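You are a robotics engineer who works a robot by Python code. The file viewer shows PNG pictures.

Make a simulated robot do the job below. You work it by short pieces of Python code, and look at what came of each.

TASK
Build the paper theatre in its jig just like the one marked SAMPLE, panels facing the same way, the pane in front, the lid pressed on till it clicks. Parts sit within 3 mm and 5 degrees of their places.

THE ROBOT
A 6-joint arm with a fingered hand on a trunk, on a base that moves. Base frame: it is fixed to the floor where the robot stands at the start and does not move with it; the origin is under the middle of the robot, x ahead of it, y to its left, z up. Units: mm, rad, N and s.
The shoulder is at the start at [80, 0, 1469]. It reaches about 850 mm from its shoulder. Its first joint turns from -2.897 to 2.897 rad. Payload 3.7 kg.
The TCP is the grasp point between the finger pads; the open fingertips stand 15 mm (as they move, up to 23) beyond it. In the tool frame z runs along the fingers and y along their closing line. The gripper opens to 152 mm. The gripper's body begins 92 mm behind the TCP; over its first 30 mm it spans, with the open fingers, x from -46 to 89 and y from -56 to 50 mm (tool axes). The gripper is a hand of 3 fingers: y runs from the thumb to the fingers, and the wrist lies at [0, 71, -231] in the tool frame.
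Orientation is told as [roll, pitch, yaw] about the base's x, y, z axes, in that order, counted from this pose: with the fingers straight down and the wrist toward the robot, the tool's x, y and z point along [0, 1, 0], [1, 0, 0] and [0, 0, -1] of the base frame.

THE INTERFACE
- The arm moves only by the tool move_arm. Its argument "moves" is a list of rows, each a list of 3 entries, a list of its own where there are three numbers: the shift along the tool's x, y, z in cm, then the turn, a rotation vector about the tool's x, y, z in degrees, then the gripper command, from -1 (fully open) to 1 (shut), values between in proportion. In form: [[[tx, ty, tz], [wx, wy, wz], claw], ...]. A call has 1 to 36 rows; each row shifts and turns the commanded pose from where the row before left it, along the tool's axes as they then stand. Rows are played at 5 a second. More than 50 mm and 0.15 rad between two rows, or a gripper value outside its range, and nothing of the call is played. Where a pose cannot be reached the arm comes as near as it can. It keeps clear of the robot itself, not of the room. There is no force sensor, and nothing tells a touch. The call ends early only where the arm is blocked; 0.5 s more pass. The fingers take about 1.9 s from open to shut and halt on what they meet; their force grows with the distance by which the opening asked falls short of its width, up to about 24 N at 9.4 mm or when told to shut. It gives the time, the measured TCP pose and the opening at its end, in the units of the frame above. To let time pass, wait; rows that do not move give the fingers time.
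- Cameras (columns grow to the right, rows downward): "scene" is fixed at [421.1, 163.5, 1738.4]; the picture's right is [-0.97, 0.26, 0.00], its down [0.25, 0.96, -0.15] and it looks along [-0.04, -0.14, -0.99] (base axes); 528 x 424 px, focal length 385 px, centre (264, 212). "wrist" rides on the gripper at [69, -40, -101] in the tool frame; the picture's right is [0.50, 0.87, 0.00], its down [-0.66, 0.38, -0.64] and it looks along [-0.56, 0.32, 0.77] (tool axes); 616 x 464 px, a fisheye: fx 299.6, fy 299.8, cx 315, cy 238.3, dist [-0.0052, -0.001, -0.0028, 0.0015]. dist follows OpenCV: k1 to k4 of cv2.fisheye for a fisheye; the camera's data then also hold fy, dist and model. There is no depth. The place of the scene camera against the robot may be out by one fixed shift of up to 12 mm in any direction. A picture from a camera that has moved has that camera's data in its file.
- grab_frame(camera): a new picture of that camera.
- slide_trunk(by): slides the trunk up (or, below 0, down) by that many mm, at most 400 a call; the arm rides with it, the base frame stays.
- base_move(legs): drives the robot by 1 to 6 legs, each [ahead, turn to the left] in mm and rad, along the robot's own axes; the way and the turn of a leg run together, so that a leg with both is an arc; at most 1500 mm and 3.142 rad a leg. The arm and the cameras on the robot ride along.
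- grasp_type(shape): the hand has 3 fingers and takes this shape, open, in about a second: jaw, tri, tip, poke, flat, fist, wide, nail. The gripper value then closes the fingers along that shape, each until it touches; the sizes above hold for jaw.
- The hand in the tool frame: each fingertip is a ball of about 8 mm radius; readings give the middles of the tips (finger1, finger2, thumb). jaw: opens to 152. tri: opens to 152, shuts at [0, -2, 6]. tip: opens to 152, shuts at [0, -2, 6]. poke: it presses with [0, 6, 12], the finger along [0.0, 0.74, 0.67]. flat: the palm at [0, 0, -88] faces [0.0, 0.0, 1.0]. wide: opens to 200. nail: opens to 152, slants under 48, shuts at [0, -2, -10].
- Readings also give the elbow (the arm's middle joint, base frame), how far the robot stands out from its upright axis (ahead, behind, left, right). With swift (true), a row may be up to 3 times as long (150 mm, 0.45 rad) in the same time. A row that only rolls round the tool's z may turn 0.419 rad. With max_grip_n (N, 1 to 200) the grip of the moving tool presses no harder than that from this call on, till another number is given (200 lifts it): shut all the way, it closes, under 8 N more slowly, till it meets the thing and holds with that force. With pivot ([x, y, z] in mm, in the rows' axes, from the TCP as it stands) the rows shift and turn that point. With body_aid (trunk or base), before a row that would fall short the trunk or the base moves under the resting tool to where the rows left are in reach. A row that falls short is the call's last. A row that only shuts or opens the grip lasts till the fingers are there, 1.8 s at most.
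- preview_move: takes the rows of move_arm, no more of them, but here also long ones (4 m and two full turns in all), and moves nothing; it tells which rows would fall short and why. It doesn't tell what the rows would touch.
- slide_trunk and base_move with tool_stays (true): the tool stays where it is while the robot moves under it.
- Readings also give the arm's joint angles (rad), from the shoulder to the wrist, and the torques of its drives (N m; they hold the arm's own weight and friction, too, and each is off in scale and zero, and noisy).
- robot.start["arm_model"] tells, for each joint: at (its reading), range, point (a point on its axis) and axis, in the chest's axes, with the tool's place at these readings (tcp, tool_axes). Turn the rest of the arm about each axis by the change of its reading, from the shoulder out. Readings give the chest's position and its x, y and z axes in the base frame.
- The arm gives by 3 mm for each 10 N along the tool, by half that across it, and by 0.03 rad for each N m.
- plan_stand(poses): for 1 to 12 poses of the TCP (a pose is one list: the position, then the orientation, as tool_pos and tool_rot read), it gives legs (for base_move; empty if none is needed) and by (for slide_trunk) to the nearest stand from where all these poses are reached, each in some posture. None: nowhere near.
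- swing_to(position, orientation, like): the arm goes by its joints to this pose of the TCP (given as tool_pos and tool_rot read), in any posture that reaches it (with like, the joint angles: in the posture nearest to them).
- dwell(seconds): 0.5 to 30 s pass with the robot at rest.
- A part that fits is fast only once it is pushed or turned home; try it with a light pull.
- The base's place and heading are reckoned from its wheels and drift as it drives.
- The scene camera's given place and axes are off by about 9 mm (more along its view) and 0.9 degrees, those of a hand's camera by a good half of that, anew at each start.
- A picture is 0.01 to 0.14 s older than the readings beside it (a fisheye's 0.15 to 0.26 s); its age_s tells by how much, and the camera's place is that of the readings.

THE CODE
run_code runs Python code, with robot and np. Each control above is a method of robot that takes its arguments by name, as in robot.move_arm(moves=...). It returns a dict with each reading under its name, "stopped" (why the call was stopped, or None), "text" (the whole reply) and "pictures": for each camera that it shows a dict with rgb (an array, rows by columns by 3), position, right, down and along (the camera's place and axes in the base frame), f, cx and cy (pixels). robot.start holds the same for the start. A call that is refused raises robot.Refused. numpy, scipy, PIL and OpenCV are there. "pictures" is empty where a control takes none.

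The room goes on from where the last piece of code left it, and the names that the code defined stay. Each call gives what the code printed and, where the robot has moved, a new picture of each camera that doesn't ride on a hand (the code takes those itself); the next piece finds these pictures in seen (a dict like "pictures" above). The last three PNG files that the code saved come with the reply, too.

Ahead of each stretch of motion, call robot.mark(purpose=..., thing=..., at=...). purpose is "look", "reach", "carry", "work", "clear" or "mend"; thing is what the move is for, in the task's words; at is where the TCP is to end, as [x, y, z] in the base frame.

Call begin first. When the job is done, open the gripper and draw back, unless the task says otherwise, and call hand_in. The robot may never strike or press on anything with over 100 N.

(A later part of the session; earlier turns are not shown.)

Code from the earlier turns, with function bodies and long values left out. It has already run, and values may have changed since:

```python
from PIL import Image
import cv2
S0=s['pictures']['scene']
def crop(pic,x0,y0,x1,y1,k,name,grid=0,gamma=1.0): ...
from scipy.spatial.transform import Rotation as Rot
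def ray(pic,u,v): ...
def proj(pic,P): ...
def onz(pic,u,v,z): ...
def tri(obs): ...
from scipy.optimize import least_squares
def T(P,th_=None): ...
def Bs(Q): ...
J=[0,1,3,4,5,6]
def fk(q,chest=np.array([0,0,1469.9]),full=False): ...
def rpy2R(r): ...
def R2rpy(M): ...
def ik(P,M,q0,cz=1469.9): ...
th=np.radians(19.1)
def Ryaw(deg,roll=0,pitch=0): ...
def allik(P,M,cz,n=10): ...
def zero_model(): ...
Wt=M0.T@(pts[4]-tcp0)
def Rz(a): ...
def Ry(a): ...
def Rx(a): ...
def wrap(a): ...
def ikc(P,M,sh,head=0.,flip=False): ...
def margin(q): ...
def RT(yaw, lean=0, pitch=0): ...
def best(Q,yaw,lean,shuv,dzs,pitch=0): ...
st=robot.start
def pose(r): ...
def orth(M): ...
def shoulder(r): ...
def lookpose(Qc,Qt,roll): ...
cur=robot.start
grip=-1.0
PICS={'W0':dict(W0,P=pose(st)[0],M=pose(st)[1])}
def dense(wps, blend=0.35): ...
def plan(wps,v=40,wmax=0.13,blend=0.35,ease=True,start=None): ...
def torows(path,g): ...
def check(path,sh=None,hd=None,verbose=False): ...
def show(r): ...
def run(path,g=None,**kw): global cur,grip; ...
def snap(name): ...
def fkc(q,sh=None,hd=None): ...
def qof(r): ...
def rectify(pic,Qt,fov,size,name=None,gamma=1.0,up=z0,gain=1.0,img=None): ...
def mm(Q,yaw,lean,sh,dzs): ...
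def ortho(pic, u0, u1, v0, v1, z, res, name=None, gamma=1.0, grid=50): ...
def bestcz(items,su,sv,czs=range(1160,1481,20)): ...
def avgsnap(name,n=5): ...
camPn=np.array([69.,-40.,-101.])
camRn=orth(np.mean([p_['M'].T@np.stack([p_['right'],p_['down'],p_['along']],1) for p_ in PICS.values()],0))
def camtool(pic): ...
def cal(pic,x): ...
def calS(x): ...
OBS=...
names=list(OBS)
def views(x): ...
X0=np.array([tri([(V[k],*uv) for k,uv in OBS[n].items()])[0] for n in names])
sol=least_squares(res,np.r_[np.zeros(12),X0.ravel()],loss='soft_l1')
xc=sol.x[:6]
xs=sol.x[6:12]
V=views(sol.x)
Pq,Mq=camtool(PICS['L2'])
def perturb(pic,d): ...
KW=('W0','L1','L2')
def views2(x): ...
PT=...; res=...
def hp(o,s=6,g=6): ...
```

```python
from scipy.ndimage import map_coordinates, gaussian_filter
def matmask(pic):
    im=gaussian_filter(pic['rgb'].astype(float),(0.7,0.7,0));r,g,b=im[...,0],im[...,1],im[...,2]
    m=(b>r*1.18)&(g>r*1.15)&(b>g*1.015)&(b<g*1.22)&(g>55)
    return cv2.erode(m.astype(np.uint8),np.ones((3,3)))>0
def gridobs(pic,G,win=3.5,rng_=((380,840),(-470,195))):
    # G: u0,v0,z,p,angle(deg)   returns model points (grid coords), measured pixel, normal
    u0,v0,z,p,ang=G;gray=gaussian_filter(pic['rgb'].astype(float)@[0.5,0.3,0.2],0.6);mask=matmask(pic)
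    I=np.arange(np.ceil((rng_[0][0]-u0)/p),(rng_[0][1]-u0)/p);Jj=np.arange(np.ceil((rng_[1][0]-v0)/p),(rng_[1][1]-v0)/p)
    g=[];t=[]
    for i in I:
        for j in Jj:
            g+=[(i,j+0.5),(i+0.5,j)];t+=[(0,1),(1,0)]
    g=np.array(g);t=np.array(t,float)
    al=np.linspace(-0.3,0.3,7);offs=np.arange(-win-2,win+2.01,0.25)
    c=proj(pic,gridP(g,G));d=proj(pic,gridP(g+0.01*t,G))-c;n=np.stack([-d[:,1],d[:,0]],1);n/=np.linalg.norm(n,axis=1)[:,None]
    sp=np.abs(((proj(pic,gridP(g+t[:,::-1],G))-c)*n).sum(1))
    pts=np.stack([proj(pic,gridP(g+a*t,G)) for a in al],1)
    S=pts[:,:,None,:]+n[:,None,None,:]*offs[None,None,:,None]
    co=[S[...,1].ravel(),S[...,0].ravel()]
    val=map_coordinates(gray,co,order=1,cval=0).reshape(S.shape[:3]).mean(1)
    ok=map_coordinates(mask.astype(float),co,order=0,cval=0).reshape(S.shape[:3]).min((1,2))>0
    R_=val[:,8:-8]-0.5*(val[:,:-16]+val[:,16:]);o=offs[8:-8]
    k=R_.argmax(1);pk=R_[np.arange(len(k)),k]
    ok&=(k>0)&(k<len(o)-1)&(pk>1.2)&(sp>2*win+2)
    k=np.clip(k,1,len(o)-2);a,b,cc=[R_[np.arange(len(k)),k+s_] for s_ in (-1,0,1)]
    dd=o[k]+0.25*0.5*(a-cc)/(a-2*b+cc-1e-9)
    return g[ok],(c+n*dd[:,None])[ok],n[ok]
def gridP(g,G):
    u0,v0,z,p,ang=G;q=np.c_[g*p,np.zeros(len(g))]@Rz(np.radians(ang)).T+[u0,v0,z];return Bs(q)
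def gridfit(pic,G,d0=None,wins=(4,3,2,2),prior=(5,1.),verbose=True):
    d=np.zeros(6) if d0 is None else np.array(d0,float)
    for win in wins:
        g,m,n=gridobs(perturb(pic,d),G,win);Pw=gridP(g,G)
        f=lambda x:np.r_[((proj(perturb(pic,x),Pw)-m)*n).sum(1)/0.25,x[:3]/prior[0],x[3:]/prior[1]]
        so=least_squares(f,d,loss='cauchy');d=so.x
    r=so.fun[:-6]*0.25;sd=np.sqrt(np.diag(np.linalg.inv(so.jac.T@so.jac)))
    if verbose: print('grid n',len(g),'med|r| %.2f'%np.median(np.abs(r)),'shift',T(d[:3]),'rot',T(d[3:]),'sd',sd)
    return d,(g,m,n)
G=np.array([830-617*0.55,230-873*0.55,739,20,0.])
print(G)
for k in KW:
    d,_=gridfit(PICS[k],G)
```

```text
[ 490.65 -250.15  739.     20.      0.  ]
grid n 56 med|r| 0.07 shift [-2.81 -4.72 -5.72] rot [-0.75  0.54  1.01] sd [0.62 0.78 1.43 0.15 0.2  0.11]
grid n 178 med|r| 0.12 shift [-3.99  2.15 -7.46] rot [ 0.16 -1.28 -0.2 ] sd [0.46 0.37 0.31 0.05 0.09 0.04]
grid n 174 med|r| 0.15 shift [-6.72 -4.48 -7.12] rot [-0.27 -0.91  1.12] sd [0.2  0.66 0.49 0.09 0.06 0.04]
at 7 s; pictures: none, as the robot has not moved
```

```python
GO={k:gridfit(PICS[k],G,verbose=False)[1] for k in KW}
def views3(x):
    V={k:perturb(cal(PICS[k],x[:6]),x[17+6*i:23+6*i]) for i,k in enumerate(KW)};V['S0']=calS(x[6:12]);return V
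for sp,sr,spitch in [(0.5,0.1,2),(1,0.3,2),(1,0.3,1e-3)]:
    def res(x):
        V=views3(x);X=x[35:].reshape(-1,3);Gx=x[12:17]
        r=[x[:3]/4,x[3:6]/0.5,x[6:9]/10,x[9:12]/0.8,[(Gx[3]-20)/spitch],(x[17:35].reshape(-1,6)/np.array([sp]*3+[sr]*3)).ravel()]
        n0=sum(len(a) for a in r)
        rr=[]
        for k in KW:
            g,m,n=GO[k];rr.append(((proj(V[k],gridP(g,Gx))-m)*n).sum(1)/0.3)
        for n,Xi in zip(names,X):
            for k,uv in OBS[n].items(): rr.append((proj(V[k],Xi)[0]-uv)/0.8)
        rr=np.concatenate(rr);rr=np.sign(rr)*np.sqrt(np.log1p(rr**2))
        return np.concatenate(r+[rr])
    so=least_squares(res,np.r_[np.zeros(12),G,np.zeros(18),X0.ravel()],x_scale='jac')
    PT=dict(zip(names,so.x[35:].reshape(-1,3)))
    print(sp,sr,'cost',round(so.cost,1),'mount',so.x[:6],'scene',so.x[6:12],'G',so.x[12:17]);print(so.x[17:35].reshape(-1,6))
    print({n:T(PT[n]).round(1).tolist() for n in ('jigBL','jigBR','jigFL','plFLb','bdFR','sFR','sFL','blackTL','blackTR','greenTR','greenTL')})
V=views3(so.x)
for n in names: print(n,T(PT[n]),{k:(proj(V[k],PT[n])[0]-uv).round(1).tolist() for k,uv in OBS[n].items()})
```

```text
0.5 0.1 cost 134.5 mount [ 2.5   0.52 -1.88 -0.77 -0.74 -0.08] scene [-3.88  3.57  2.31 -0.32  0.68  0.73] G [ 494.1  -250.13  744.04   20.25   -0.83]
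[[ 0.3   0.06 -0.88 -0.03  0.05  0.46]
 [-0.46  0.01  0.67  0.53 -0.08 -0.62]
 [ 0.18 -0.08  0.21 -0.24  0.04  0.26]]
{'jigBL': [516.1, -302.5, 831.5], 'jigBR': [513.5, -430.1, 834.1], 'jigFL': [432.3, -301.2, 831.5], 'plFLb': [423.5, -291.2, 744.5], 'bdFR': [404.6, -212.5, 747.6], 'sFR': [649.8, -439.6, 743.9], 'sFL': [651.9, -298.6, 743.9], 'blackTL': [552.0, -90.3, 840.1], 'blackTR': [549.3, -206.5, 841.9], 'greenTR': [436.4, -68.1, 841.0], 'greenTL': [438.0, 48.0, 840.9]}
1 0.3 cost 80.7 mount [ 1.64  1.43 -0.27 -0.71 -0.52 -0.23] scene [-4.01  3.64  1.68 -0.37  0.63  0.52] G [ 495.84 -249.49  742.51   20.27   -0.6 ]
[[ 0.32 -0.05 -0.73 -0.02  0.11  0.55]
 [-0.31  0.11  0.19  0.65 -0.24 -0.67]
 [ 0.03 -0.09  0.52 -0.23 -0.12  0.3 ]]
{'jigBL': [518.0, -301.8, 830.0], 'jigBR': [515.6, -429.4, 832.8], 'jigFL': [434.1, -300.8, 830.2], 'plFLb': [425.4, -291.0, 742.8], 'bdFR': [406.0, -212.2, 746.4], 'sFR': [652.3, -438.5, 742.3], 'sFL': [653.9, -297.4, 742.3], 'blackTL': [553.2, -89.2, 838.5], 'blackTR': [550.9, -205.5, 840.4], 'greenTR': [436.9, -68.1, 839.7], 'greenTL': [438.4, 48.6, 839.4]}
1 0.3 cost 86.0 mount [ 1.7   2.65 -0.32 -0.71 -0.49 -0.22] scene [-3.07  2.26 -6.83 -0.33  0.73  0.5 ] G [ 494.02 -247.41  745.5    20.     -0.57]
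[[ 0.16 -0.49 -0.36 -0.11  0.08  0.51]
 [-1.43  1.76  0.09  0.68 -0.16 -0.62]
 [ 1.3  -1.3   0.34 -0.3  -0.13  0.29]]
{'jigBL': [516.2, -299.2, 831.7], 'jigBR': [513.7, -425.1, 834.7], 'jigFL': [433.3, -298.2, 831.9], 'plFLb': [424.5, -288.3, 745.9], 'bdFR': [405.4, -210.5, 749.3], 'sFR': [648.4, -433.8, 745.4], 'sFL': [650.1, -294.6, 745.3], 'blackTL': [550.7, -89.1, 840.3], 'blackTR': [548.6, -204.0, 841.9], 'greenTR': [436.1, -68.4, 841.1], 'greenTL': [437.5, 47.1, 840.7]}
jigBL [ 516.16 -299.19  831.74] {'L1': [0.1, -0.3], 'L2': [-0.3, 0.2], 'S0': [-0.1, 0.4]}
jigBR [ 513.72 -425.08  834.66] {'L1': [0.0, -0.0], 'L2': [0.1, 0.3], 'S0': [0.1, -0.8]}
jigFL [ 433.29 -298.22  831.9 ] {'L1': [0.0, -0.2], 'L2': [-0.2, 0.3], 'S0': [0.2, 0.5]}
plFLb [ 424.48 -288.35  745.86] {'L2': [-0.0, -0.2], 'W0': [0.0, -0.0], 'S0': [-0.1, 0.2]}
plBLb [ 523.27 -288.45  746.63] {'L2': [-0.1, 0.3], 'W0': [-0.3, -0.0], 'S0': [0.1, -0.0]}
bdFR [ 405.37 -210.51  749.29] {'W0': [0.0, 0.1], 'L2': [0.1, -0.0], 'S0': [-0.2, 0.0]}
bdBR [ 690.3  -213.02  748.22] {'L1': [0.0, -0.0], 'S0': [-0.0, -0.0]}
blackTL [550.67 -89.07 840.3 ] {'L1': [0.0, 0.2], 'L2': [0.3, -0.0], 'S0': [-1.5, -1.3]}
blackTR [ 548.64 -204.02  841.93] {'L2': [0.0, 0.1], 'S0': [-0.0, -0.2]}
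tree [ 551.42 -110.14  806.99] {'L1': [-0.1, 0.3], 'L2': [0.2, -0.3]}
redTL [668.16  45.83 839.82] {'L1': [-0.3, -0.1], 'L2': [0.2, 0.3], 'S0': [0.0, -0.4]}
redTR [667.   -71.05 841.07] {'L2': [-0.2, -0.2], 'S0': [0.2, 0.5]}
roof [666.73  14.38 798.39] {'L1': [-0.0, 0.1], 'L2': [0.1, -0.1]}
orangeTR [667.56  63.3  841.05] {'L1': [0.3, -0.9], 'L2': [-0.4, 0.2], 'S0': [-0.0, 0.1]}
orangeTL [669.96 181.05 840.7 ] {'L2': [0.1, 0.0], 'S0': [-0.1, -0.0]}
whiteTR [ 499.84 -163.13  839.92] {'L1': [0.0, 0.0], 'L2': [-0.0, -0.2], 'S0': [-0.2, 0.5]}
whiteTL [515.09 -47.54 840.1 ] {'L2': [0.1, 0.1], 'S0': [-0.1, -0.2]}
whiteBL [514.39 -47.58 750.57] {'L2': [0.2, 0.2], 'W0': [-0.2, 0.2]}
greenTR [436.05 -68.36 841.05] {'L2': [0.1, -0.0], 'W0': [0.0, 0.0], 'S0': [-0.3, -0.1]}
greenTL [437.52  47.13 840.73] {'L2': [-0.1, -0.1], 'S0': [0.6, 0.2]}
blueTR [548.69  63.62 843.73] {'L2': [-0.2, -0.1], 'S0': [1.2, 0.3]}
blueTL [553.84 180.91 840.74] {'L2': [0.0, 0.0], 'S0': [-0.1, -0.0]}
paneTR [ 434.76 -203.42  841.07] {'L2': [-0.0, -0.0], 'S0': [-0.0, 0.0]}
paneTL [435.65 -86.6  843.43] {'L2': [0.1, 0.1], 'S0': [-0.1, -0.3]}
sFR [ 648.43 -433.84  745.4 ] {'L1': [-0.2, 0.3], 'L2': [0.3, -0.1], 'S0': [0.3, -0.0]}
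sFL [ 650.08 -294.62  745.26] {'L1': [-0.0, 0.4], 'L2': [0.4, -0.3], 'S0': [-0.1, -0.2]}
knob [461.92 124.27 787.85] {'L2': [0.0, 0.0], 'S0': [-0.0, -0.0]}
at 7 s; pictures: none, as the robot has not moved
```

```python
toff=np.zeros(3)
def T(P,vec=False):
    P=np.array(P,float);return P@Rz(th)+(0 if vec else toff)
def Bs(Q,vec=False):
    Q=np.array(Q,float);return (Q-(0 if vec else toff))@Rz(th).T
def Tv(P): return T(P,True)
def Bv(P): return Bs(P,True)
def gridP(g,G):
    u0,v0,z,pu,pv=G;return Bs(np.c_[u0+g[:,0]*pu,v0+g[:,1]*pv,np.full(len(g),z)])
x0=so.x.copy();g00=Rz(np.radians(19.1))@[x0[12],x0[13],0]
def views4(x):
    V={k:perturb(cal(PICS[k],x[:6]),x[18+6*i:24+6*i]) for i,k in enumerate(KW)};V['S0']=calS(x[6:12]);return V
def res(x):
    global th
    th=np.radians(x[17]);V=views4(x);X=x[36:].reshape(-1,3);Gx=x[12:17]
    r=[x[:3]/4,x[3:6]/0.5,x[6:9]/10,x[9:12]/0.8,(x[18:36].reshape(-1,6)/np.array([1.2]*3+[0.5]*3)).ravel()]
    rr=[]
    for k in KW:
        g,m,n=GO[k];rr.append(((proj(V[k],gridP(g,Gx))-m)*n).sum(1)/0.25)
    for n,Xi in zip(names,X):
        for k,uv in OBS[n].items(): rr.append((proj(V[k],Xi)[0]-uv)/0.7)
    rr=np.concatenate(rr);rr=np.sign(rr)*np.sqrt(np.log1p(rr**2))
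    return np.concatenate(r+[rr])
th=np.radians(18.5);g00=T(g00)
so4=least_squares(res,np.r_[x0[:12],g00[:2],744,20.2,20.2,18.5,x0[17:]],x_scale='jac');res(so4.x)
x=so4.x;G=x[12:17].copy();xc=x[:6].copy();xs=x[6:12].copy();V=views4(x)
print('mount',xc,'G',G,'th',np.degrees(th));print(x[18:36].reshape(-1,6))
PT={n:T(p_) for n,p_ in zip(names,x[36:].reshape(-1,3))}
for n in names: print(n,PT[n])
def totab(pic):
    return dict(pic,position=T(pic['position']),right=Tv(pic['right']),down=Tv(pic['down']),along=Tv(pic['along']))
VT={k:totab(V[k]) for k in V}
ortho(V['L1'],425.,525.,-430.,-285.,831.,0.1,'a.png',0.9,5)
```

```text
mount [ 1.46  1.54  0.02 -0.59 -0.39 -0.23] G [ 498.17 -244.7   742.33   20.24   20.27] th 18.577189148170234
[[ 0.32 -0.07 -0.65 -0.17  0.17  0.55]
 [-0.18  0.15  0.06  0.68 -0.35 -0.65]
 [-0.09 -0.13  0.57 -0.2  -0.26  0.35]]
jigBL [ 520.98 -296.81  829.69]
jigBR [ 519.77 -424.27  832.62]
jigFL [ 437.09 -296.69  829.91]
plFLb [ 428.22 -286.88  742.69]
plBLb [ 528.29 -285.95  743.37]
bdFR [ 408.04 -208.3   746.26]
bdBR [ 696.4  -207.95  745.17]
blackTL [553.87 -83.93 838.34]
blackTR [ 552.81 -200.14  840.18]
tree [ 554.83 -105.23  804.65]
redTL [671.27  53.77 837.92]
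redTR [671.16 -64.41 839.38]
roof [670.46  22.07 795.86]
orangeTR [670.36  71.38 839.38]
orangeTL [671.28 190.4  839.32]
whiteTR [ 503.1  -159.4   837.98]
whiteTL [517.26 -42.23 838.45]
whiteBL [516.77 -42.11 747.62]
greenTR [437.49 -64.09 839.49]
greenTL [437.68  52.65 839.35]
blueTR [549.64  70.44 842.5 ]
blueTL [553.89 189.02 839.4 ]
paneTR [ 437.64 -200.73  839.3 ]
paneTL [437.37 -82.58 841.71]
sFR [ 656.46 -431.9   742.11]
sFL [ 656.62 -290.89  742.07]
knob [461.62 130.91 785.87]
at 7 s; pictures: a.png
```

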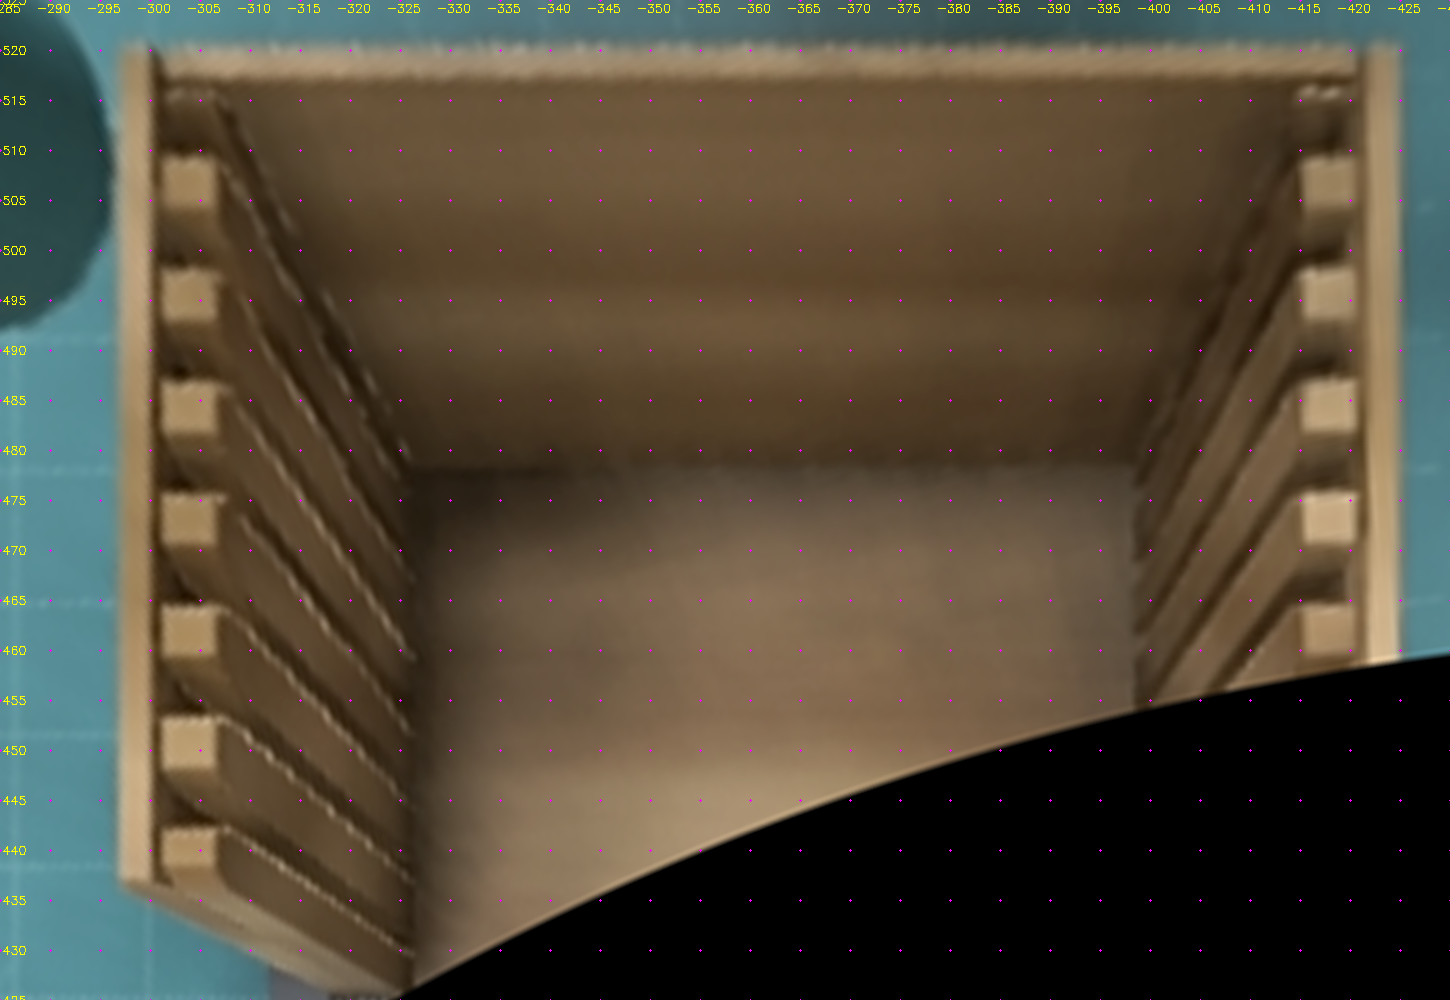

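```python
pick={'orange':(670.8,131),'white':(510.2,-100.8),'blue':(553,130),'green':(437.6,-5.7),'red':(671.2,-5.3),'black':(553.3,-142),'pane':(437.5,-141.6)}
slotu={k:445.3+11.2*i for i,k in enumerate(['pane','black','red','green','blue','white','orange'])}
def items(k,lean,flip=False):
    a=np.array([*pick[k],842.]);b=np.array([slotu[k],-361,855.])
    return [(a,180,-lean if flip else lean,(0,50,110),0 if flip else 1)],[(b,0 if flip else 180,lean,(0,45,95),0 if flip else 1)]
for su in (260,300,340):
  for sv in (150,175,200):
    s_=''
    for k in ('orange','blue'):
      for l in (0,-8):
        a,b=items(k,l);s_+=' %s%d %5.2f/%d'%(k[0],l,*bestcz(a+b,su,sv))
    for k in ('green','pane'):
        a,b=items(k,0);s_+=' %s %5.2f/%d'%(k[0],*bestcz(a+b,su,sv))
    for l in (10,20,25):
        a,b=items('red',l,True);s_+=' red%d %5.2f/%d'%(l,*bestcz(a+b,su,sv))
    print(su,sv,s_)
```

```text
260 150  o0 -0.10/1340 o-8 -1.00/1160 b0 -0.08/1360 b-8 -1.00/1160 g  0.03/1360 p  0.08/1380 red10 -0.01/1320 red20  0.11/1360 red25  0.18/1380
260 175  o0 -0.06/1300 o-8 -1.00/1160 b0 -0.04/1300 b-8 -1.00/1160 g -0.06/1320 p -0.02/1340 red10  0.00/1280 red20  0.12/1340 red25  0.15/1340
260 200  o0 -0.06/1220 o-8 -9.00/0 b0 -0.26/1240 b-8 -9.00/0 g -0.28/1260 p -0.11/1280 red10 -0.02/1200 red20  0.09/1280 red25  0.13/1320
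300 150  o0 -0.09/1360 o-8 -1.00/1160 b0 -0.06/1380 b-8 -0.11/1320 g  0.04/1380 p  0.06/1380 red10  0.07/1360 red20  0.20/1400 red25  0.23/1400
300 175  o0 -0.05/1320 o-8 -1.00/1160 b0 -0.06/1340 b-8 -1.00/1160 g -0.05/1340 p -0.04/1340 red10  0.06/1320 red20  0.18/1360 red25  0.23/1380
300 200  o0 -0.04/1260 o-8 -9.00/0 b0 -0.13/1280 b-8 -9.00/0 g -0.27/1280 p -0.12/1300 red10  0.04/1260 red20  0.16/1320 red25  0.19/1340
340 150  o0 -0.08/1380 o-8 -1.00/1160 b0 -0.03/1380 b-8 -0.12/1340 g  0.01/1380 p  0.04/1400 red10  0.12/1380 red20  0.27/1420 red25  0.30/1420
340 175  o0 -0.03/1340 o-8 -1.00/1160 b0 -0.13/1340 b-8 -0.23/1280 g -0.09/1360 p -0.06/1360 red10  0.10/1340 red20  0.23/1380 red25  0.30/1400
340 200  o0 -0.02/1280 o-8 -1.00/1160 b0 -0.20/1300 b-8 -1.00/1160 g -0.27/1300 p -0.18/1300 red10  0.09/1300 red20  0.18/1340 red25  0.22/1360
at 7 s; pictures: none, as the robot has not moved
```

```python
def mg2(Q,yaw,lean,sh,flip,hd=None):
    hd=th if hd is None else hd
    P=Bs(Q);M=RT(yaw,lean);q=ikc(P,M,sh,hd,flip)
    if q is None: return -9,None
    Wp=P+M@Wt-sh
    return min(margin(q),abs(q[4])-0.15,(np.hypot(*Wp[:2])-60)/200),q
def evalstand(su,sv,cz,lean,verbose=False):
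    sh=Bs([su,sv,cz]);out={}
    for k in pick:
        fl=k in('orange','blue');l=-lean if k=='red' else 0
        a=[mg2([*pick[k],842+dz],180,l,sh,fl) for dz in (0,50)]
        b=[mg2([slotu[k],-361,855+dz],0 if k=='red' else 180,-l,sh,False) for dz in (0,45,95)]
        out[k]=(min(x[0] for x in a),min(x[0] for x in b))
        if verbose: print(k,np.round(out[k],2),a[0][1],a[1][1],b[0][1],b[2][1])
    return out
for lean in (10,15,20):
  R_=[]
  for su in range(200,361,20):
    for sv in range(-60,101,20):
      for cz in range(1380,1481,20):
        o=evalstand(su,sv,cz,lean);R_.append((min(min(v) for v in o.values()),su,sv,cz,min(o,key=lambda k:min(o[k]))))
  R_.sort(reverse=True);print(lean,[(round(float(r[0]),2),)+r[1:] for r in R_[:8]])
```

```text
10 [(-0.05, 300, 40, 1480, 'orange'), (-0.06, 320, 40, 1480, 'blue'), (-0.06, 360, 60, 1480, 'orange'), (-0.06, 240, 20, 1480, 'blue'), (-0.06, 280, 40, 1480, 'orange'), (-0.06, 340, 40, 1480, 'blue'), (-0.06, 200, -20, 1480, 'blue'), (-0.07, 260, 20, 1480, 'blue')]
15 [(-0.05, 300, 40, 1480, 'orange'), (-0.06, 320, 40, 1480, 'blue'), (-0.06, 360, 60, 1480, 'orange'), (-0.06, 220, 20, 1480, 'red'), (-0.06, 240, 20, 1480, 'blue'), (-0.06, 280, 40, 1480, 'orange'), (-0.06, 340, 40, 1480, 'blue'), (-0.06, 200, -20, 1480, 'blue')]
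20 [(-0.05, 220, 20, 1480, 'blue'), (-0.05, 300, 40, 1480, 'orange'), (-0.06, 320, 40, 1480, 'blue'), (-0.06, 360, 60, 1480, 'orange'), (-0.06, 240, 20, 1480, 'blue'), (-0.06, 280, 40, 1480, 'orange'), (-0.06, 340, 40, 1480, 'blue'), (-0.06, 200, -20, 1480, 'blue')]
at 7 s; pictures: none, as the robot has not moved
```

```python
for s_ in [(300,40,1480),(300,0,1480),(260,-20,1480)]:
    print(s_);evalstand(*s_,15,True)
```

```text
(300, 40, 1480)
orange [-0.05  0.39] [-0.29  0.07  1.37  2.87  0.78  0.42] [-0.29  0.04  1.59  2.91  0.97  0.36] [ 1.23  0.46  0.84  0.73 -1.15  1.65] [ 1.23  0.39  1.33  0.66 -1.47  1.93]
white [0.65 0.42] [ 0.79 -0.27  1.71  0.58 -0.99  2.14] [ 0.79 -0.29  1.92  0.52 -1.15  2.25] [ 1.26  0.44  0.87  0.73 -1.17  1.64] [ 1.26  0.38  1.35  0.66 -1.49  1.91]
blue [-0.05  0.44] [-0.46 -0.25  1.7   2.75  0.84  0.63] [-0.46 -0.28  1.91  2.8   1.01  0.55] [ 1.28  0.43  0.89  0.72 -1.2   1.63] [ 1.28  0.36  1.37  0.67 -1.51  1.89]
green [0.11 0.47] [ 0.6  -0.59  1.89  0.55 -0.77  2.24] [ 0.6  -0.64  2.1   0.48 -0.92  2.35] [ 1.31  0.41  0.92  0.72 -1.22  1.61] [ 1.31  0.35  1.38  0.67 -1.53  1.88]
red [0.23 0.13] [ 0.34  0.09  1.31  0.56 -0.85  2.65] [ 0.34  0.06  1.54  0.49 -1.03  2.77] [ 0.96  0.43  0.85 -0.7  -1.56 -0.76] [ 0.96  0.36  1.35 -0.74 -1.88 -1.03]
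black [0.73 0.44] [ 0.78 -0.1   1.56  0.57 -1.    2.16] [ 0.78 -0.12  1.77  0.52 -1.17  2.27] [ 1.36  0.39  0.95  0.72 -1.26  1.58] [ 1.36  0.34  1.41  0.68 -1.57  1.84]
pane [0.62 0.42] [ 1.22 -0.28  1.72  0.69 -1.24  1.76] [ 1.22 -0.31  1.93  0.66 -1.39  1.88] [ 1.39  0.38  0.97  0.72 -1.29  1.57] [ 1.39  0.33  1.42  0.68 -1.59  1.83]
(300, 0, 1480)
orange [-0.03  0.51] [-0.41  0.11  1.31  2.78  0.8   0.58] [-0.41  0.09  1.54  2.83  0.99  0.5 ] [ 1.2   0.31  1.09  0.7  -1.2   1.75] [ 1.2   0.27  1.51  0.64 -1.5   1.99]
white [0.56 0.49] [ 0.63 -0.34  1.76  0.51 -0.89  2.3 ] [ 0.63 -0.37  1.97  0.45 -1.05  2.4 ] [ 1.22  0.29  1.11  0.7  -1.22  1.73] [ 1.22  0.26  1.53  0.65 -1.52  1.97]
blue [-0.12  0.47] [-0.62 -0.2   1.65  2.65  0.91  0.82] [-0.62 -0.22  1.86  2.71  1.08  0.71] [ 1.25  0.28  1.13  0.7  -1.25  1.71] [ 1.25  0.25  1.54  0.66 -1.54  1.96]
green [-0.01  0.45] [ 0.09 -0.63  1.9   0.1  -0.58  2.99] [ 0.09 -0.68  2.12  0.08 -0.74  3.01] [ 1.28  0.27  1.15  0.7  -1.27  1.7 ] [ 1.28  0.24  1.56  0.66 -1.56  1.94]
red [0.1  0.05] [ 0.21  0.06  1.35  0.48 -0.8   2.8 ] [ 0.21  0.03  1.58  0.41 -0.98  2.91] [ 0.9   0.3   1.07 -0.68 -1.66 -0.77] [ 0.9   0.26  1.5  -0.74 -1.96 -1.03]
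black [0.62 0.4 ] [ 0.66 -0.17  1.63  0.51 -0.94  2.28] [ 0.66 -0.2   1.84  0.46 -1.1   2.39] [ 1.34  0.25  1.18  0.7  -1.31  1.66] [ 1.34  0.22  1.58  0.68 -1.6   1.9 ]
pane [0.48 0.38] [ 1.13 -0.39  1.79  0.69 -1.16  1.81] [ 1.13 -0.42  2.    0.65 -1.31  1.93] [ 1.37  0.24  1.19  0.7  -1.33  1.64] [ 1.37  0.21  1.59  0.68 -1.62  1.88]
(260, -20, 1480)
orange [0.01 0.57] [-0.42  0.26  1.1   2.75  0.75  0.62] [-0.42  0.22  1.36  2.82  0.95  0.52] [ 1.08  0.3   1.1   0.68 -1.13  1.85] [ 1.08  0.26  1.52  0.61 -1.44  2.09]
white [0.37 0.55] [ 0.42 -0.27  1.71  0.37 -0.82  2.55] [ 0.42 -0.3   1.92  0.32 -1.    2.63] [ 1.11  0.28  1.13  0.68 -1.15  1.83] [ 1.11  0.25  1.54  0.62 -1.46  2.07]
blue [-0.12  0.53] [-0.59 -0.07  1.52  2.67  0.91  0.78] [-0.59 -0.09  1.74  2.72  1.08  0.68] [ 1.13  0.26  1.15  0.68 -1.18  1.82] [ 1.13  0.23  1.56  0.63 -1.48  2.05]
green [0.04 0.51] [-0.13 -0.52  1.86 -0.14 -0.65 -2.93] [-0.13 -0.56  2.07 -0.12 -0.82 -2.96] [ 1.16  0.25  1.18  0.69 -1.2   1.8 ] [ 1.16  0.22  1.58  0.63 -1.5   2.03]
red [ 0.02 -0.01] [ 0.13  0.17  1.2   0.43 -0.73  2.88] [ 0.13  0.14  1.45  0.36 -0.92  2.99] [ 0.79  0.35  1.   -0.65 -1.71 -0.66] [ 0.79  0.29  1.45 -0.72 -2.02 -0.92]
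black [0.45 0.47] [ 0.5  -0.11  1.57  0.42 -0.87  2.46] [ 0.5  -0.13  1.78  0.37 -1.04  2.55] [ 1.22  0.22  1.22  0.69 -1.24  1.76] [ 1.22  0.2   1.62  0.65 -1.54  1.99]
pane [0.51 0.45] [ 0.85 -0.37  1.78  0.61 -1.    2.06] [ 0.85 -0.4   1.99  0.56 -1.15  2.18] [ 1.25  0.21  1.24  0.69 -1.27  1.74] [ 1.25  0.19  1.63  0.66 -1.56  1.97]
at 7 s; pictures: none, as the robot has not moved
```

```python
def ev2(su,sv,cz,lo_,lr,verbose=False,H=1478):
    out={}
    for k in pick:
        left=k in('orange','blue');l=-lr if k=='red' else (lo_ if k=='orange' else 0)
        a=[mg2([*pick[k],842+dz],180,l,Bs([su,sv,H if left else cz]),False) for dz in (0,45)]
        b=[mg2([slotu[k],-361,855+dz],0 if k=='red' else 180,-l if k=='red' else l,Bs([su,sv,cz]),False) for dz in (0,45,95)]
        ma=min(x[0] for x in a)
        if left and any(x[1] is not None and x[1][5]<0 for x in a): ma=-1
        out[k]=(ma,min(x[0] for x in b))
        if verbose: print(k,np.round(out[k],2),a[0][1],a[1][1],b[0][1],b[2][1])
    return out
R_=[]
for su in range(280,361,20):
  for sv in range(140,211,10):
    for cz in range(1240,1401,20):
      for lo_ in (0,-5):
        o=ev2(su,sv,cz,lo_,12);R_.append((min(min(v) for v in o.values()),su,sv,cz,lo_,min(o,key=lambda k:min(o[k]))))
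R_.sort(reverse=True);print([(round(float(r[0]),2),)+r[1:] for r in R_[:14]])
ev2(*R_[0][1:5],12,True)
ortho(V['L2'],-200.,700.,-500.,700.,0.,1.2,'a.png',0.8,100)
```

```text
[(0.04, 320, 180, 1320, 0, 'pane'), (0.04, 340, 170, 1340, 0, 'orange'), (0.03, 340, 150, 1340, -5, 'red'), (0.03, 320, 170, 1340, 0, 'orange'), (0.03, 320, 170, 1320, 0, 'orange'), (0.03, 300, 180, 1300, 0, 'pane'), (0.02, 300, 170, 1320, 0, 'orange'), (0.02, 360, 170, 1340, 0, 'pane'), (0.02, 320, 150, 1340, -5, 'blue'), (0.01, 320, 160, 1320, -5, 'red'), (0.01, 280, 170, 1320, 0, 'orange'), (0.01, 360, 170, 1360, 0, 'orange'), (0.01, 360, 150, 1340, -5, 'pane'), (0.01, 280, 170, 1300, 0, 'red')]
orange [0.07 0.05] [ 0.17 -0.02  1.48  0.16 -0.78  2.89] [ 0.17 -0.04  1.68  0.14 -0.95  2.93] [ 1.35  0.96  0.5   0.7  -1.34  1.66] [ 1.35  0.92  0.93  0.68 -1.65  1.92]
white [0.16 0.1 ] [ 1.17  0.07  1.99  0.64 -1.71  2.18] [ 1.17  0.12  2.11  0.66 -1.84  2.28] [ 1.37  0.93  0.55  0.7  -1.37  1.67] [ 1.37  0.91  0.95  0.69 -1.67  1.91]
blue [0.24 0.14] [ 0.3  -0.35  1.77  0.28 -0.77  2.71] [ 0.3  -0.38  1.97  0.24 -0.93  2.76] [ 1.39  0.91  0.59  0.7  -1.4   1.66] [ 1.39  0.9   0.97  0.69 -1.69  1.9 ]
green [0.06 0.17] [ 1.32 -0.27  2.32  0.69 -1.79  2.07] [ 1.32 -0.2   2.46  0.73 -1.94  2.21] [ 1.41  0.9   0.62  0.7  -1.43  1.66] [ 1.41  0.9   0.99  0.7  -1.71  1.89]
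red [0.29 0.07] [ 0.69  0.23  1.75  0.56 -1.51  2.63] [ 0.69  0.27  1.87  0.56 -1.65  2.71] [ 1.15  0.84  0.72 -0.72 -1.68 -1.11] [ 1.15  0.86  1.05 -0.77 -1.93 -1.35]
black [0.25 0.22] [ 1.1   0.22  1.78  0.61 -1.63  2.19] [ 1.1   0.27  1.9   0.62 -1.76  2.29] [ 1.45  0.88  0.67  0.7  -1.47  1.65] [ 1.45  0.88  1.01  0.7  -1.74  1.87]
pane [0.04 0.23] [ 1.43  0.12  1.92  0.72 -1.84  1.99] [ 1.43  0.17  2.03  0.76 -1.96  2.11] [ 1.47  0.87  0.68  0.7  -1.49  1.64] [ 1.47  0.88  1.02  0.71 -1.76  1.86]
at 7 s; pictures: a.png
```

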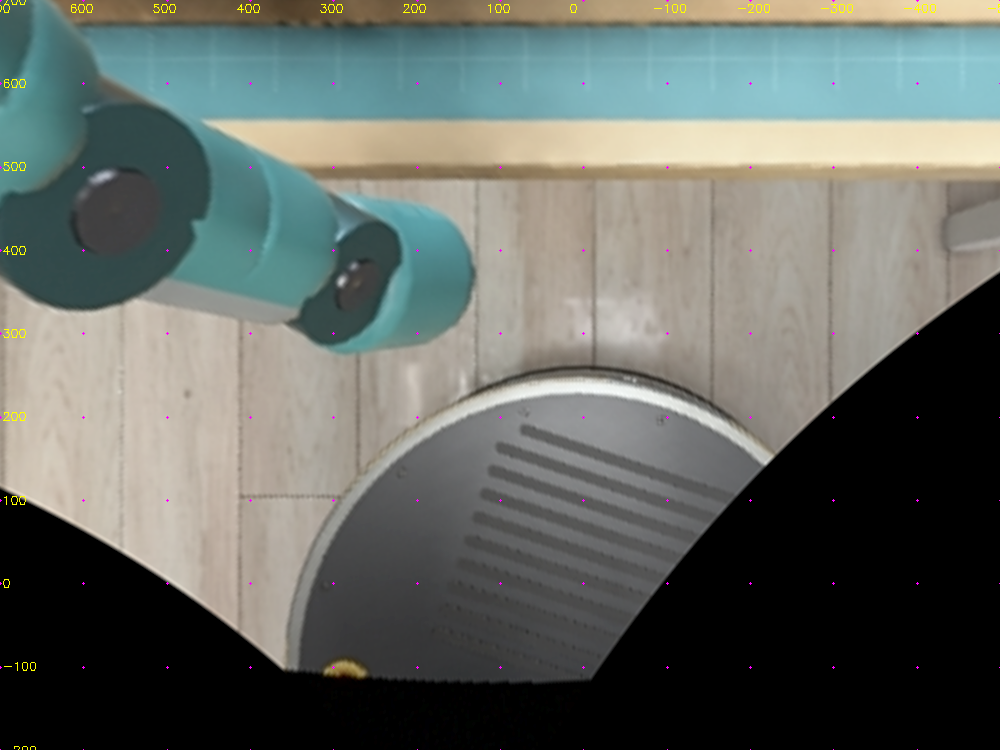

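```python
def hyp(P,M,su,sv,h):
    # pose (base frame) as seen from a stand with shoulder (su,sv), heading h (deg, table frame), put into the present base frame
    H=th+np.radians(h);c=Bs([su,sv,0])-Rz(H)@[80,0,0]
    return Rz(-H)@(P-c),Rz(-H)@M
def reach(P,M):
    r=robot.plan_stand(poses=[list(map(float,P))+list(map(float,R2rpy(M)))])
    return r
r=reach(*hyp(Bs([*pick['green'],842]),RT(180),290,40,23));print(r)
r=reach(*hyp(Bs([*pick['orange'],842]),RT(180),290,40,23));print(r)
```

```text
{'stopped': None, 'text': 'legs: []\nby: 0.0', 'legs': [], 'by': 0.0, 'pictures': {}}
{'stopped': None, 'text': 'legs: []\nby: -100.0', 'legs': [], 'by': -100.0, 'pictures': {}}
at 7 s; pictures: scene
```

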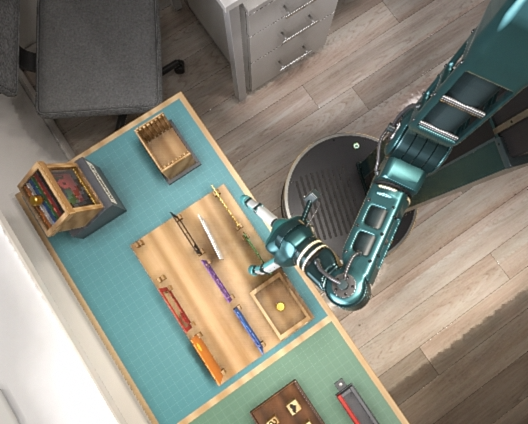

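```python
def evs(su,sv,h,lr=15):
    H=th+np.radians(h);print('stand',su,sv,h)
    for k in pick:
        l=-lr if k=='red' else 0;s_=''
        for Q,yaw,le in [([*pick[k],842],180,l),([*pick[k],900],180,l),([slotu[k],-361,855],0 if k=='red' else 180,-l),([slotu[k],-361,945],0 if k=='red' else 180,-l)]:
            P,M=Bs(Q),RT(yaw,le);q=ikc(P,M,Bs([su,sv,1470]),H);r=reach(*hyp(P,M,su,sv,h))
            s_+=' | %.2f q2=%.2f q7=%.2f %s'%(margin(q),q[1],q[5],'ok' if not r['legs'] and r['by']==0 else (r['legs'],r['by']))
        print('%7s'%k,s_)
evs(290,30,20);evs(270,30,20)
```

```text
stand 290 30 20
 orange  | 0.30 q2=0.10 q7=-2.70 ([], -100.0) | 0.23 q2=0.08 q7=-2.78 ok | 0.50 q2=0.42 q7=1.73 ([], -200.0) | 0.53 q2=0.37 q7=1.97 ([], -100.0)
  white  | 0.77 q2=-0.27 q7=2.24 ok | 0.58 q2=-0.29 q7=2.35 ok | 0.53 q2=0.40 q7=1.71 ([], -200.0) | 0.51 q2=0.36 q7=1.95 ([], -100.0)
   blue  | 0.50 q2=-0.22 q7=-2.51 ok | 0.40 q2=-0.24 q7=-2.60 ok | 0.56 q2=0.38 q7=1.70 ([], -200.0) | 0.49 q2=0.34 q7=1.94 ([], -100.0)
  green  | 0.52 q2=-0.59 q7=2.48 ok | 0.39 q2=-0.64 q7=2.58 ok | 0.58 q2=0.37 q7=1.69 ([], -200.0) | 0.47 q2=0.33 q7=1.92 ([], -100.0)
    red  | 0.29 q2=0.10 q7=2.71 ([], -100.0) | 0.16 q2=0.08 q7=2.84 ok | 0.38 q2=0.41 q7=-0.77 ([[0.0, -1.571], [150.0, 0.0], [0.0, 1.571]], 0.0) | 0.09 q2=0.35 q7=-1.02 ([[0.0, -0.785], [106.1, 0.0], [0.0, 0.785]], 0.0)
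  black  | 0.77 q2=-0.10 q7=2.24 ok | 0.65 q2=-0.12 q7=2.36 ok | 0.61 q2=0.35 q7=1.65 ([], -200.0) | 0.43 q2=0.32 q7=1.89 ([], -100.0)
   pane  | 0.78 q2=-0.30 q7=1.84 ok | 0.55 q2=-0.33 q7=1.97 ok | 0.63 q2=0.34 q7=1.64 ([], -100.0) | 0.41 q2=0.31 q7=1.87 ([], -100.0)
stand 270 30 20
 orange  | 0.28 q2=0.16 q7=-2.72 ([], -100.0) | 0.21 q2=0.14 q7=-2.79 ok | 0.45 q2=0.45 q7=1.75 ([], -200.0) | 0.57 q2=0.39 q7=1.99 ([], -100.0)
  white  | 0.70 q2=-0.23 q7=2.30 ok | 0.58 q2=-0.25 q7=2.42 ok | 0.48 q2=0.43 q7=1.74 ([], -200.0) | 0.55 q2=0.38 q7=1.98 ([], -100.0)
   blue  | 0.45 q2=-0.17 q7=-2.56 ok | 0.36 q2=-0.19 q7=-2.64 ok | 0.51 q2=0.41 q7=1.72 ([], -200.0) | 0.53 q2=0.37 q7=1.97 ([], -100.0)
  green  | 0.39 q2=-0.54 q7=2.61 ok | 0.31 q2=-0.58 q7=2.69 ([[0.0, -1.571], [-75.0, 0.0], [0.0, 1.571]], 0.0) | 0.54 q2=0.40 q7=1.71 ([], -200.0) | 0.51 q2=0.35 q7=1.95 ([], -100.0)
    red  | 0.28 q2=0.16 q7=2.72 ([], -100.0) | 0.15 q2=0.13 q7=2.85 ok | 0.39 q2=0.46 q7=-0.72 ([[0.0, -1.571], [150.0, 0.0], [0.0, 1.571]], 0.0) | 0.08 q2=0.39 q7=-0.98 ([[0.0, -0.785], [106.1, 0.0], [0.0, 0.785]], 0.0)
  black  | 0.72 q2=-0.06 q7=2.29 ok | 0.60 q2=-0.07 q7=2.40 ok | 0.58 q2=0.37 q7=1.68 ([], -200.0) | 0.47 q2=0.33 q7=1.92 ([], -100.0)
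   pane  | 0.81 q2=-0.28 q7=1.92 ok | 0.57 q2=-0.30 q7=2.05 ok | 0.60 q2=0.36 q7=1.67 ([], -200.0) | 0.45 q2=0.32 q7=1.90 ([], -100.0)
at 7 s; pictures: scene
```

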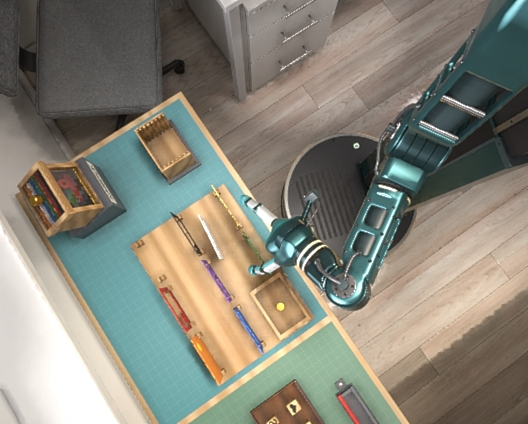

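```python
def prev_to(poses,via_q=True):
    P,M=poses[0];sh,hd=shoulder(cur);q1=ikc(P,M,sh,hd);qa=qof(cur)
    path=[pose(cur)]+[fkc(qa+(q1-qa)*t) for t in np.linspace(0,1,17)[1:]]+list(poses)
    return robot.preview_move(moves=torows(path,-1))['text'].split('\n')[0][:330]
for su,sv,h in [(290,30,20)]:
    for k,yaw,le,Qs in [('redjig',0,15,[[slotu['red'],-361,z] for z in (945,900,855)]),('orjig',180,0,[[slotu['orange'],-361,z] for z in (945,900,855)]),
        ('green',180,0,[[*pick['green'],z] for z in (930,880,842)]),('blue',180,0,[[*pick['blue'],z] for z in (960,880,842)]),('orange',180,0,[[*pick['orange'],z] for z in (960,880,842)]),('red',180,-15,[[*pick['red'],z] for z in (940,880,842)])]:
        print(k,prev_to([hyp(Bs(Q),RT(yaw,le),su,sv,h) for Q in Qs]))
```

```text
redjig every row is in reach
orjig every row is in reach
green would fall short: row 11, 12, 13, 14, 15, 16, 17, 18, 19 (row 11: the arm would meet the robot's body; short by 40.0 mm and 0.367 rad; another posture of the arm reaches the last pose; with body_aid the robot looks for a place from which the rows are in reach)
blue every row is in reach
orange every row is in reach
red every row is in reach
at 7 s; pictures: scene
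```

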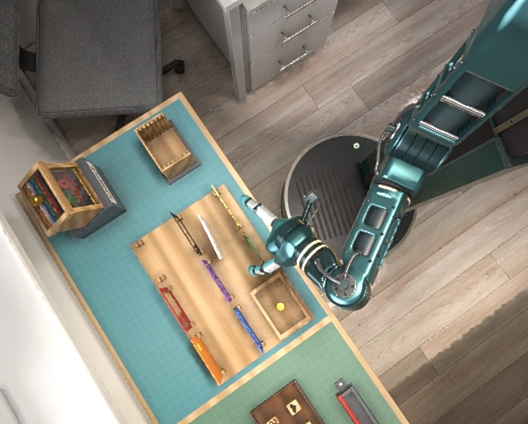

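```python
import re
def prev_q(qlist):
    qa=qof(cur);path=[pose(cur)];idx=[]
    for q1,n in qlist:
        path+=[fkc(qa+(q1-qa)*t) for t in np.linspace(0,1,n+1)[1:]];idx+=[qa+(q1-qa)*t for t in np.linspace(0,1,n+1)[1:]];qa=q1
    tx=robot.preview_move(moves=torows(path,-1))['text'].split('\n')[0]
    m=re.search(r'\(row (\d+): ([^;]*)',tx)
    return (idx[int(m.group(1))-1].round(2),m.group(2)) if m else tx
for a in (0,0.3,0.6,0.8,1.0,1.2):
    print(a,prev_q([(np.array([a,0.0,1.6,0.3,-1.0,0.0]),12),(np.array([a,-0.8,2.2,0.3,-1.0,0.0]),20)]))
```

```text
0 (array([ 0.  , -0.44,  1.93,  0.3 , -1.  ,  0.  ]), "the arm would meet the robot's body")
0.3 (array([ 0.3, -0.4,  1.9,  0.3, -1. ,  0. ]), "the arm would meet the robot's body")
0.6 (array([ 0.6 , -0.44,  1.93,  0.3 , -1.  ,  0.  ]), "the arm would meet the robot's body")
0.8 (array([ 0.8 , -0.48,  1.96,  0.3 , -1.  ,  0.  ]), "the arm would meet the robot's body")
1.0 every row is in reach
1.2 every row is in reach
at 7 s; pictures: scene
```

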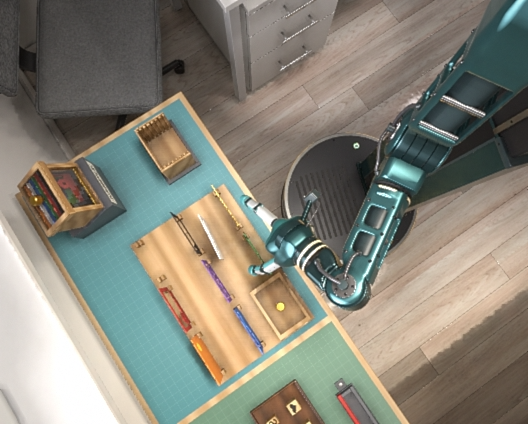

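```python
r0=cur['robot x, y, heading'];print(r0)
H=th+np.radians(34);c=Bs([290,48,0])-Rz(H)@[80,0,0];dth=H-r0[2]
Am=np.array([[np.cos(r0[2]),np.cos(r0[2]+dth/2)],[np.sin(r0[2]),np.sin(r0[2]+dth/2)]])
s1,ch=np.linalg.solve(Am,c[:2]-r0[:2]);arc=ch*(dth/2)/np.sin(dth/2);print(s1,arc,dth,c)
robot.mark(purpose='reach',thing='the orange backdrop panel (drive to the working stand)',at=(c+Rz(dth)@pose(cur)[0]).tolist())
cur=robot.base_move(legs=[[float(s1),0.0],[float(arc),float(dth)]]);print(cur['text'])
show(cur);print(T(shoulder(cur)[0]))
p3=avgsnap('L3');crop(p3,0,0,616,464,2,'a.png')
```

```text
[-2.1, -0.4, -0.002]
61.123597954339395 175.52500191459728 0.9196450620794034 [210.98  74.35   0.  ]
time_s: 10.1
tool_pos: [362.6, 443.6, 919.2]
tool_rot: [-0.133, 0.435, 2.89]
width: 151.8
shape: jaw
fingertips: [[72.8, 42.5, 6.1], [-73.2, 41.8, 5.2], [0.3, -84.0, 6.0]]
joint angles: [-0.846, 0.066, 0.0, 1.508, -1.117, -1.885, -1.295]
joint torques: [0.26, 4.79, 0.09, 4.24, -1.17, 0.01, -0.04]
elbow: [251.5, 198.1, 1127.7]
trunk travel left (down, up): [-829.0, 11.0]
robot x, y, heading: [216.3, 77.6, 0.927]
stands out: [447.0, 268.0, 304.0, 304.0]
chest position: [214.8, 77.0, 1468.9]
chest axes: [[0.5996, 0.8003, 0.0004], [-0.8003, 0.5996, -0.0002], [-0.0004, -0.0002, 1.0]]
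t 10.1 stopped None TCP(table) [485.03 304.97 919.2 ] axes y [-0.76  0.49 -0.42] z [ 0.42 -0.12 -0.9 ] w 151.8 q [-0.846, 0.066, 0.0, 1.508, -1.117, -1.885, -1.295] chest [214.8, 77.0, 1468.9]
[ 294.04   49.91 1468.9 ]
at 10 s; pictures: scene, a.png
```

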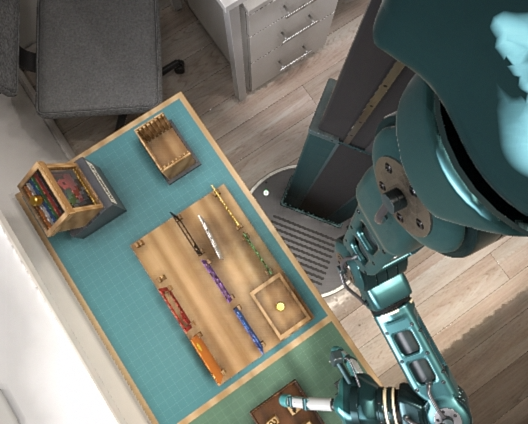

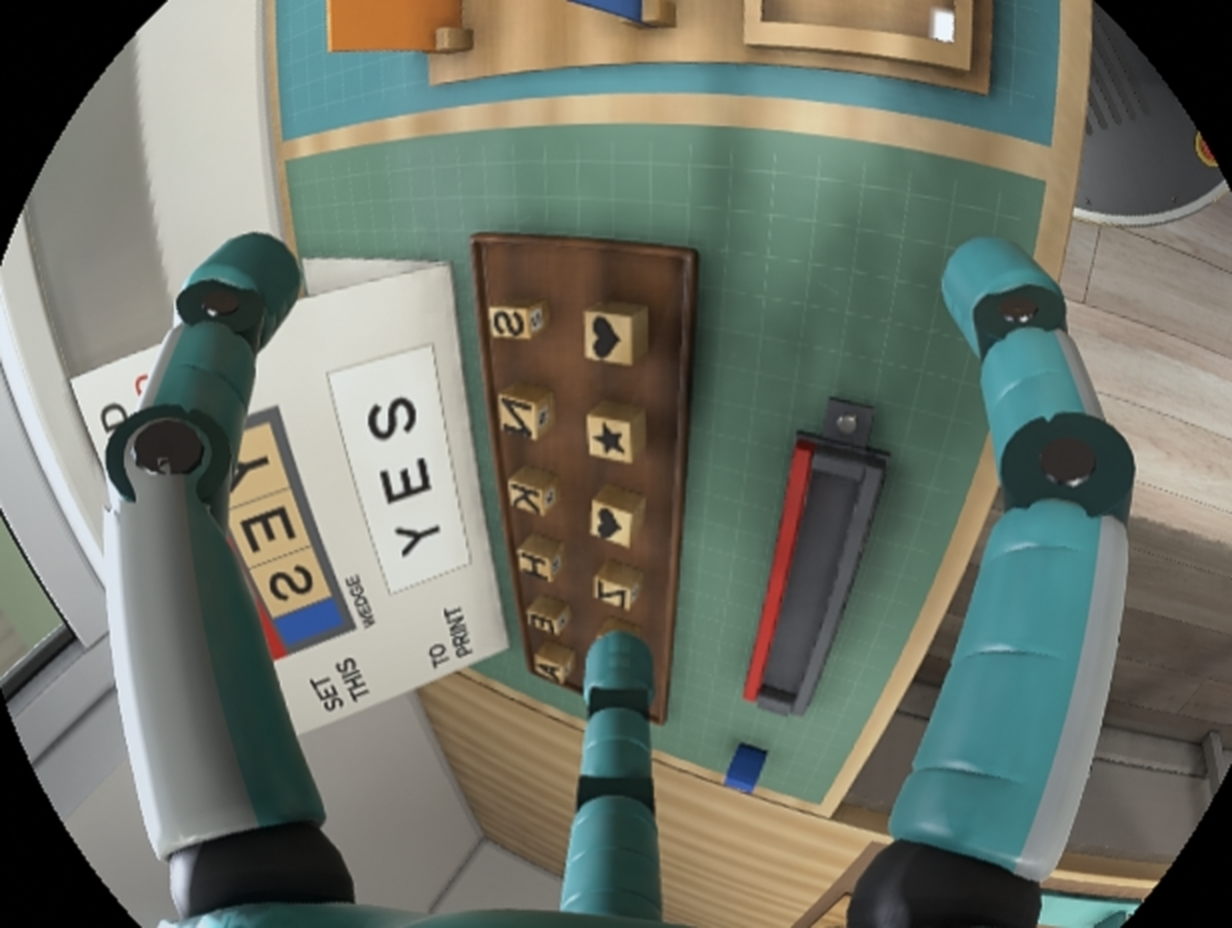

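```python
def shoulder(r):
    h=r['robot x, y, heading'][2];return np.array(r['chest position'])+Rz(h)@[80,0,0],h
c3=cal(p3,xc)
for n,uv,z in [('sign base R',(226,132),742),('sign base L',(254,325),742),('board BL',(215,42.5),746),('board FL',(495,47),746),('orange TL',(164,26),839.5),('mat BL',(141,70.5),742)]:
    print(n,T(onz(c3,*uv,z)))
Sc=calS(xs)
print('scene: board FL',T(onz(Sc,313.5,317,746)))
o,d=ray(c3,35,189);print('sign top',[T(o+d*t).round(0) for t in (250,280,310,340)])
```

```text
sign base R [690.07 318.75 742.  ]
sign base L [696.21 678.42 742.  ]
board BL [693.39 205.05 746.  ]
board FL [404.34 205.01 746.  ]
orange TL [667.52 188.57 839.5 ]
mat BL [861.25 219.83 742.  ]
scene: board FL [407.71 204.73 746.  ]
sign top [array([677., 287., 979.]), array([706., 293., 974.]), array([735., 300., 970.]), array([764., 306., 965.])]
at 10 s; pictures: none, as the robot has not moved
```

```python
toff=np.array([3.,1.,0.])
def gofor(wid): return 1-2*wid/152.
def go(wps,g=None,v=40,wmax=0.13,blend=0.35,minm=0.03,ease=True,pre=True,**kw):
    path=plan(wps,v=v,wmax=wmax,blend=blend,ease=ease)
    m,j=check(path);n=len(path)-1
    gg=grip if g is None else g
    if m<minm or j>0.5: print('NOT RUN');check(path,verbose=True);return False
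    if pre and n<=36:
        tx=robot.preview_move(moves=torows(path,gg))['text']
        if not tx.startswith('every'): print('NOT RUN',tx);return False
    run(path,gg,**kw);return True
tgt=Bs([670.8,131,895])
robot.mark(purpose='reach',thing='the orange backdrop panel',at=Bs([670.8,131,842]).tolist())
if go([(Bs([625,165,925]),RT(172)),(tgt,RT(180))],gofor(36)):
    p4=avgsnap('O1');print(cur['fingertips']);crop(p4,0,0,616,464,2,'a.png')
```

```text
rows 8 min margin 0.13 max joint step 0.28 end q [ 0.34  0.04  1.65 -0.19 -1.02 -2.84]
t 12.2 stopped None TCP(table) [668.92 131.02 895.9 ] axes y [2. 1. 0.] z [ 3.  1. -1.] w 43.1 q [0.344, 0.038, 0.0, 1.656, -0.197, -1.025, -2.838] chest [215.8, 77.5, 1468.3]
   err to aim [1.12 1.02 0.9 ] [-0.27  0.09 -0.04]
[[23.7, 13.9, 5.8], [-24.0, 14.4, 5.3], [0.3, -31.2, 5.8]]
at 12 s; pictures: scene, a.png
```

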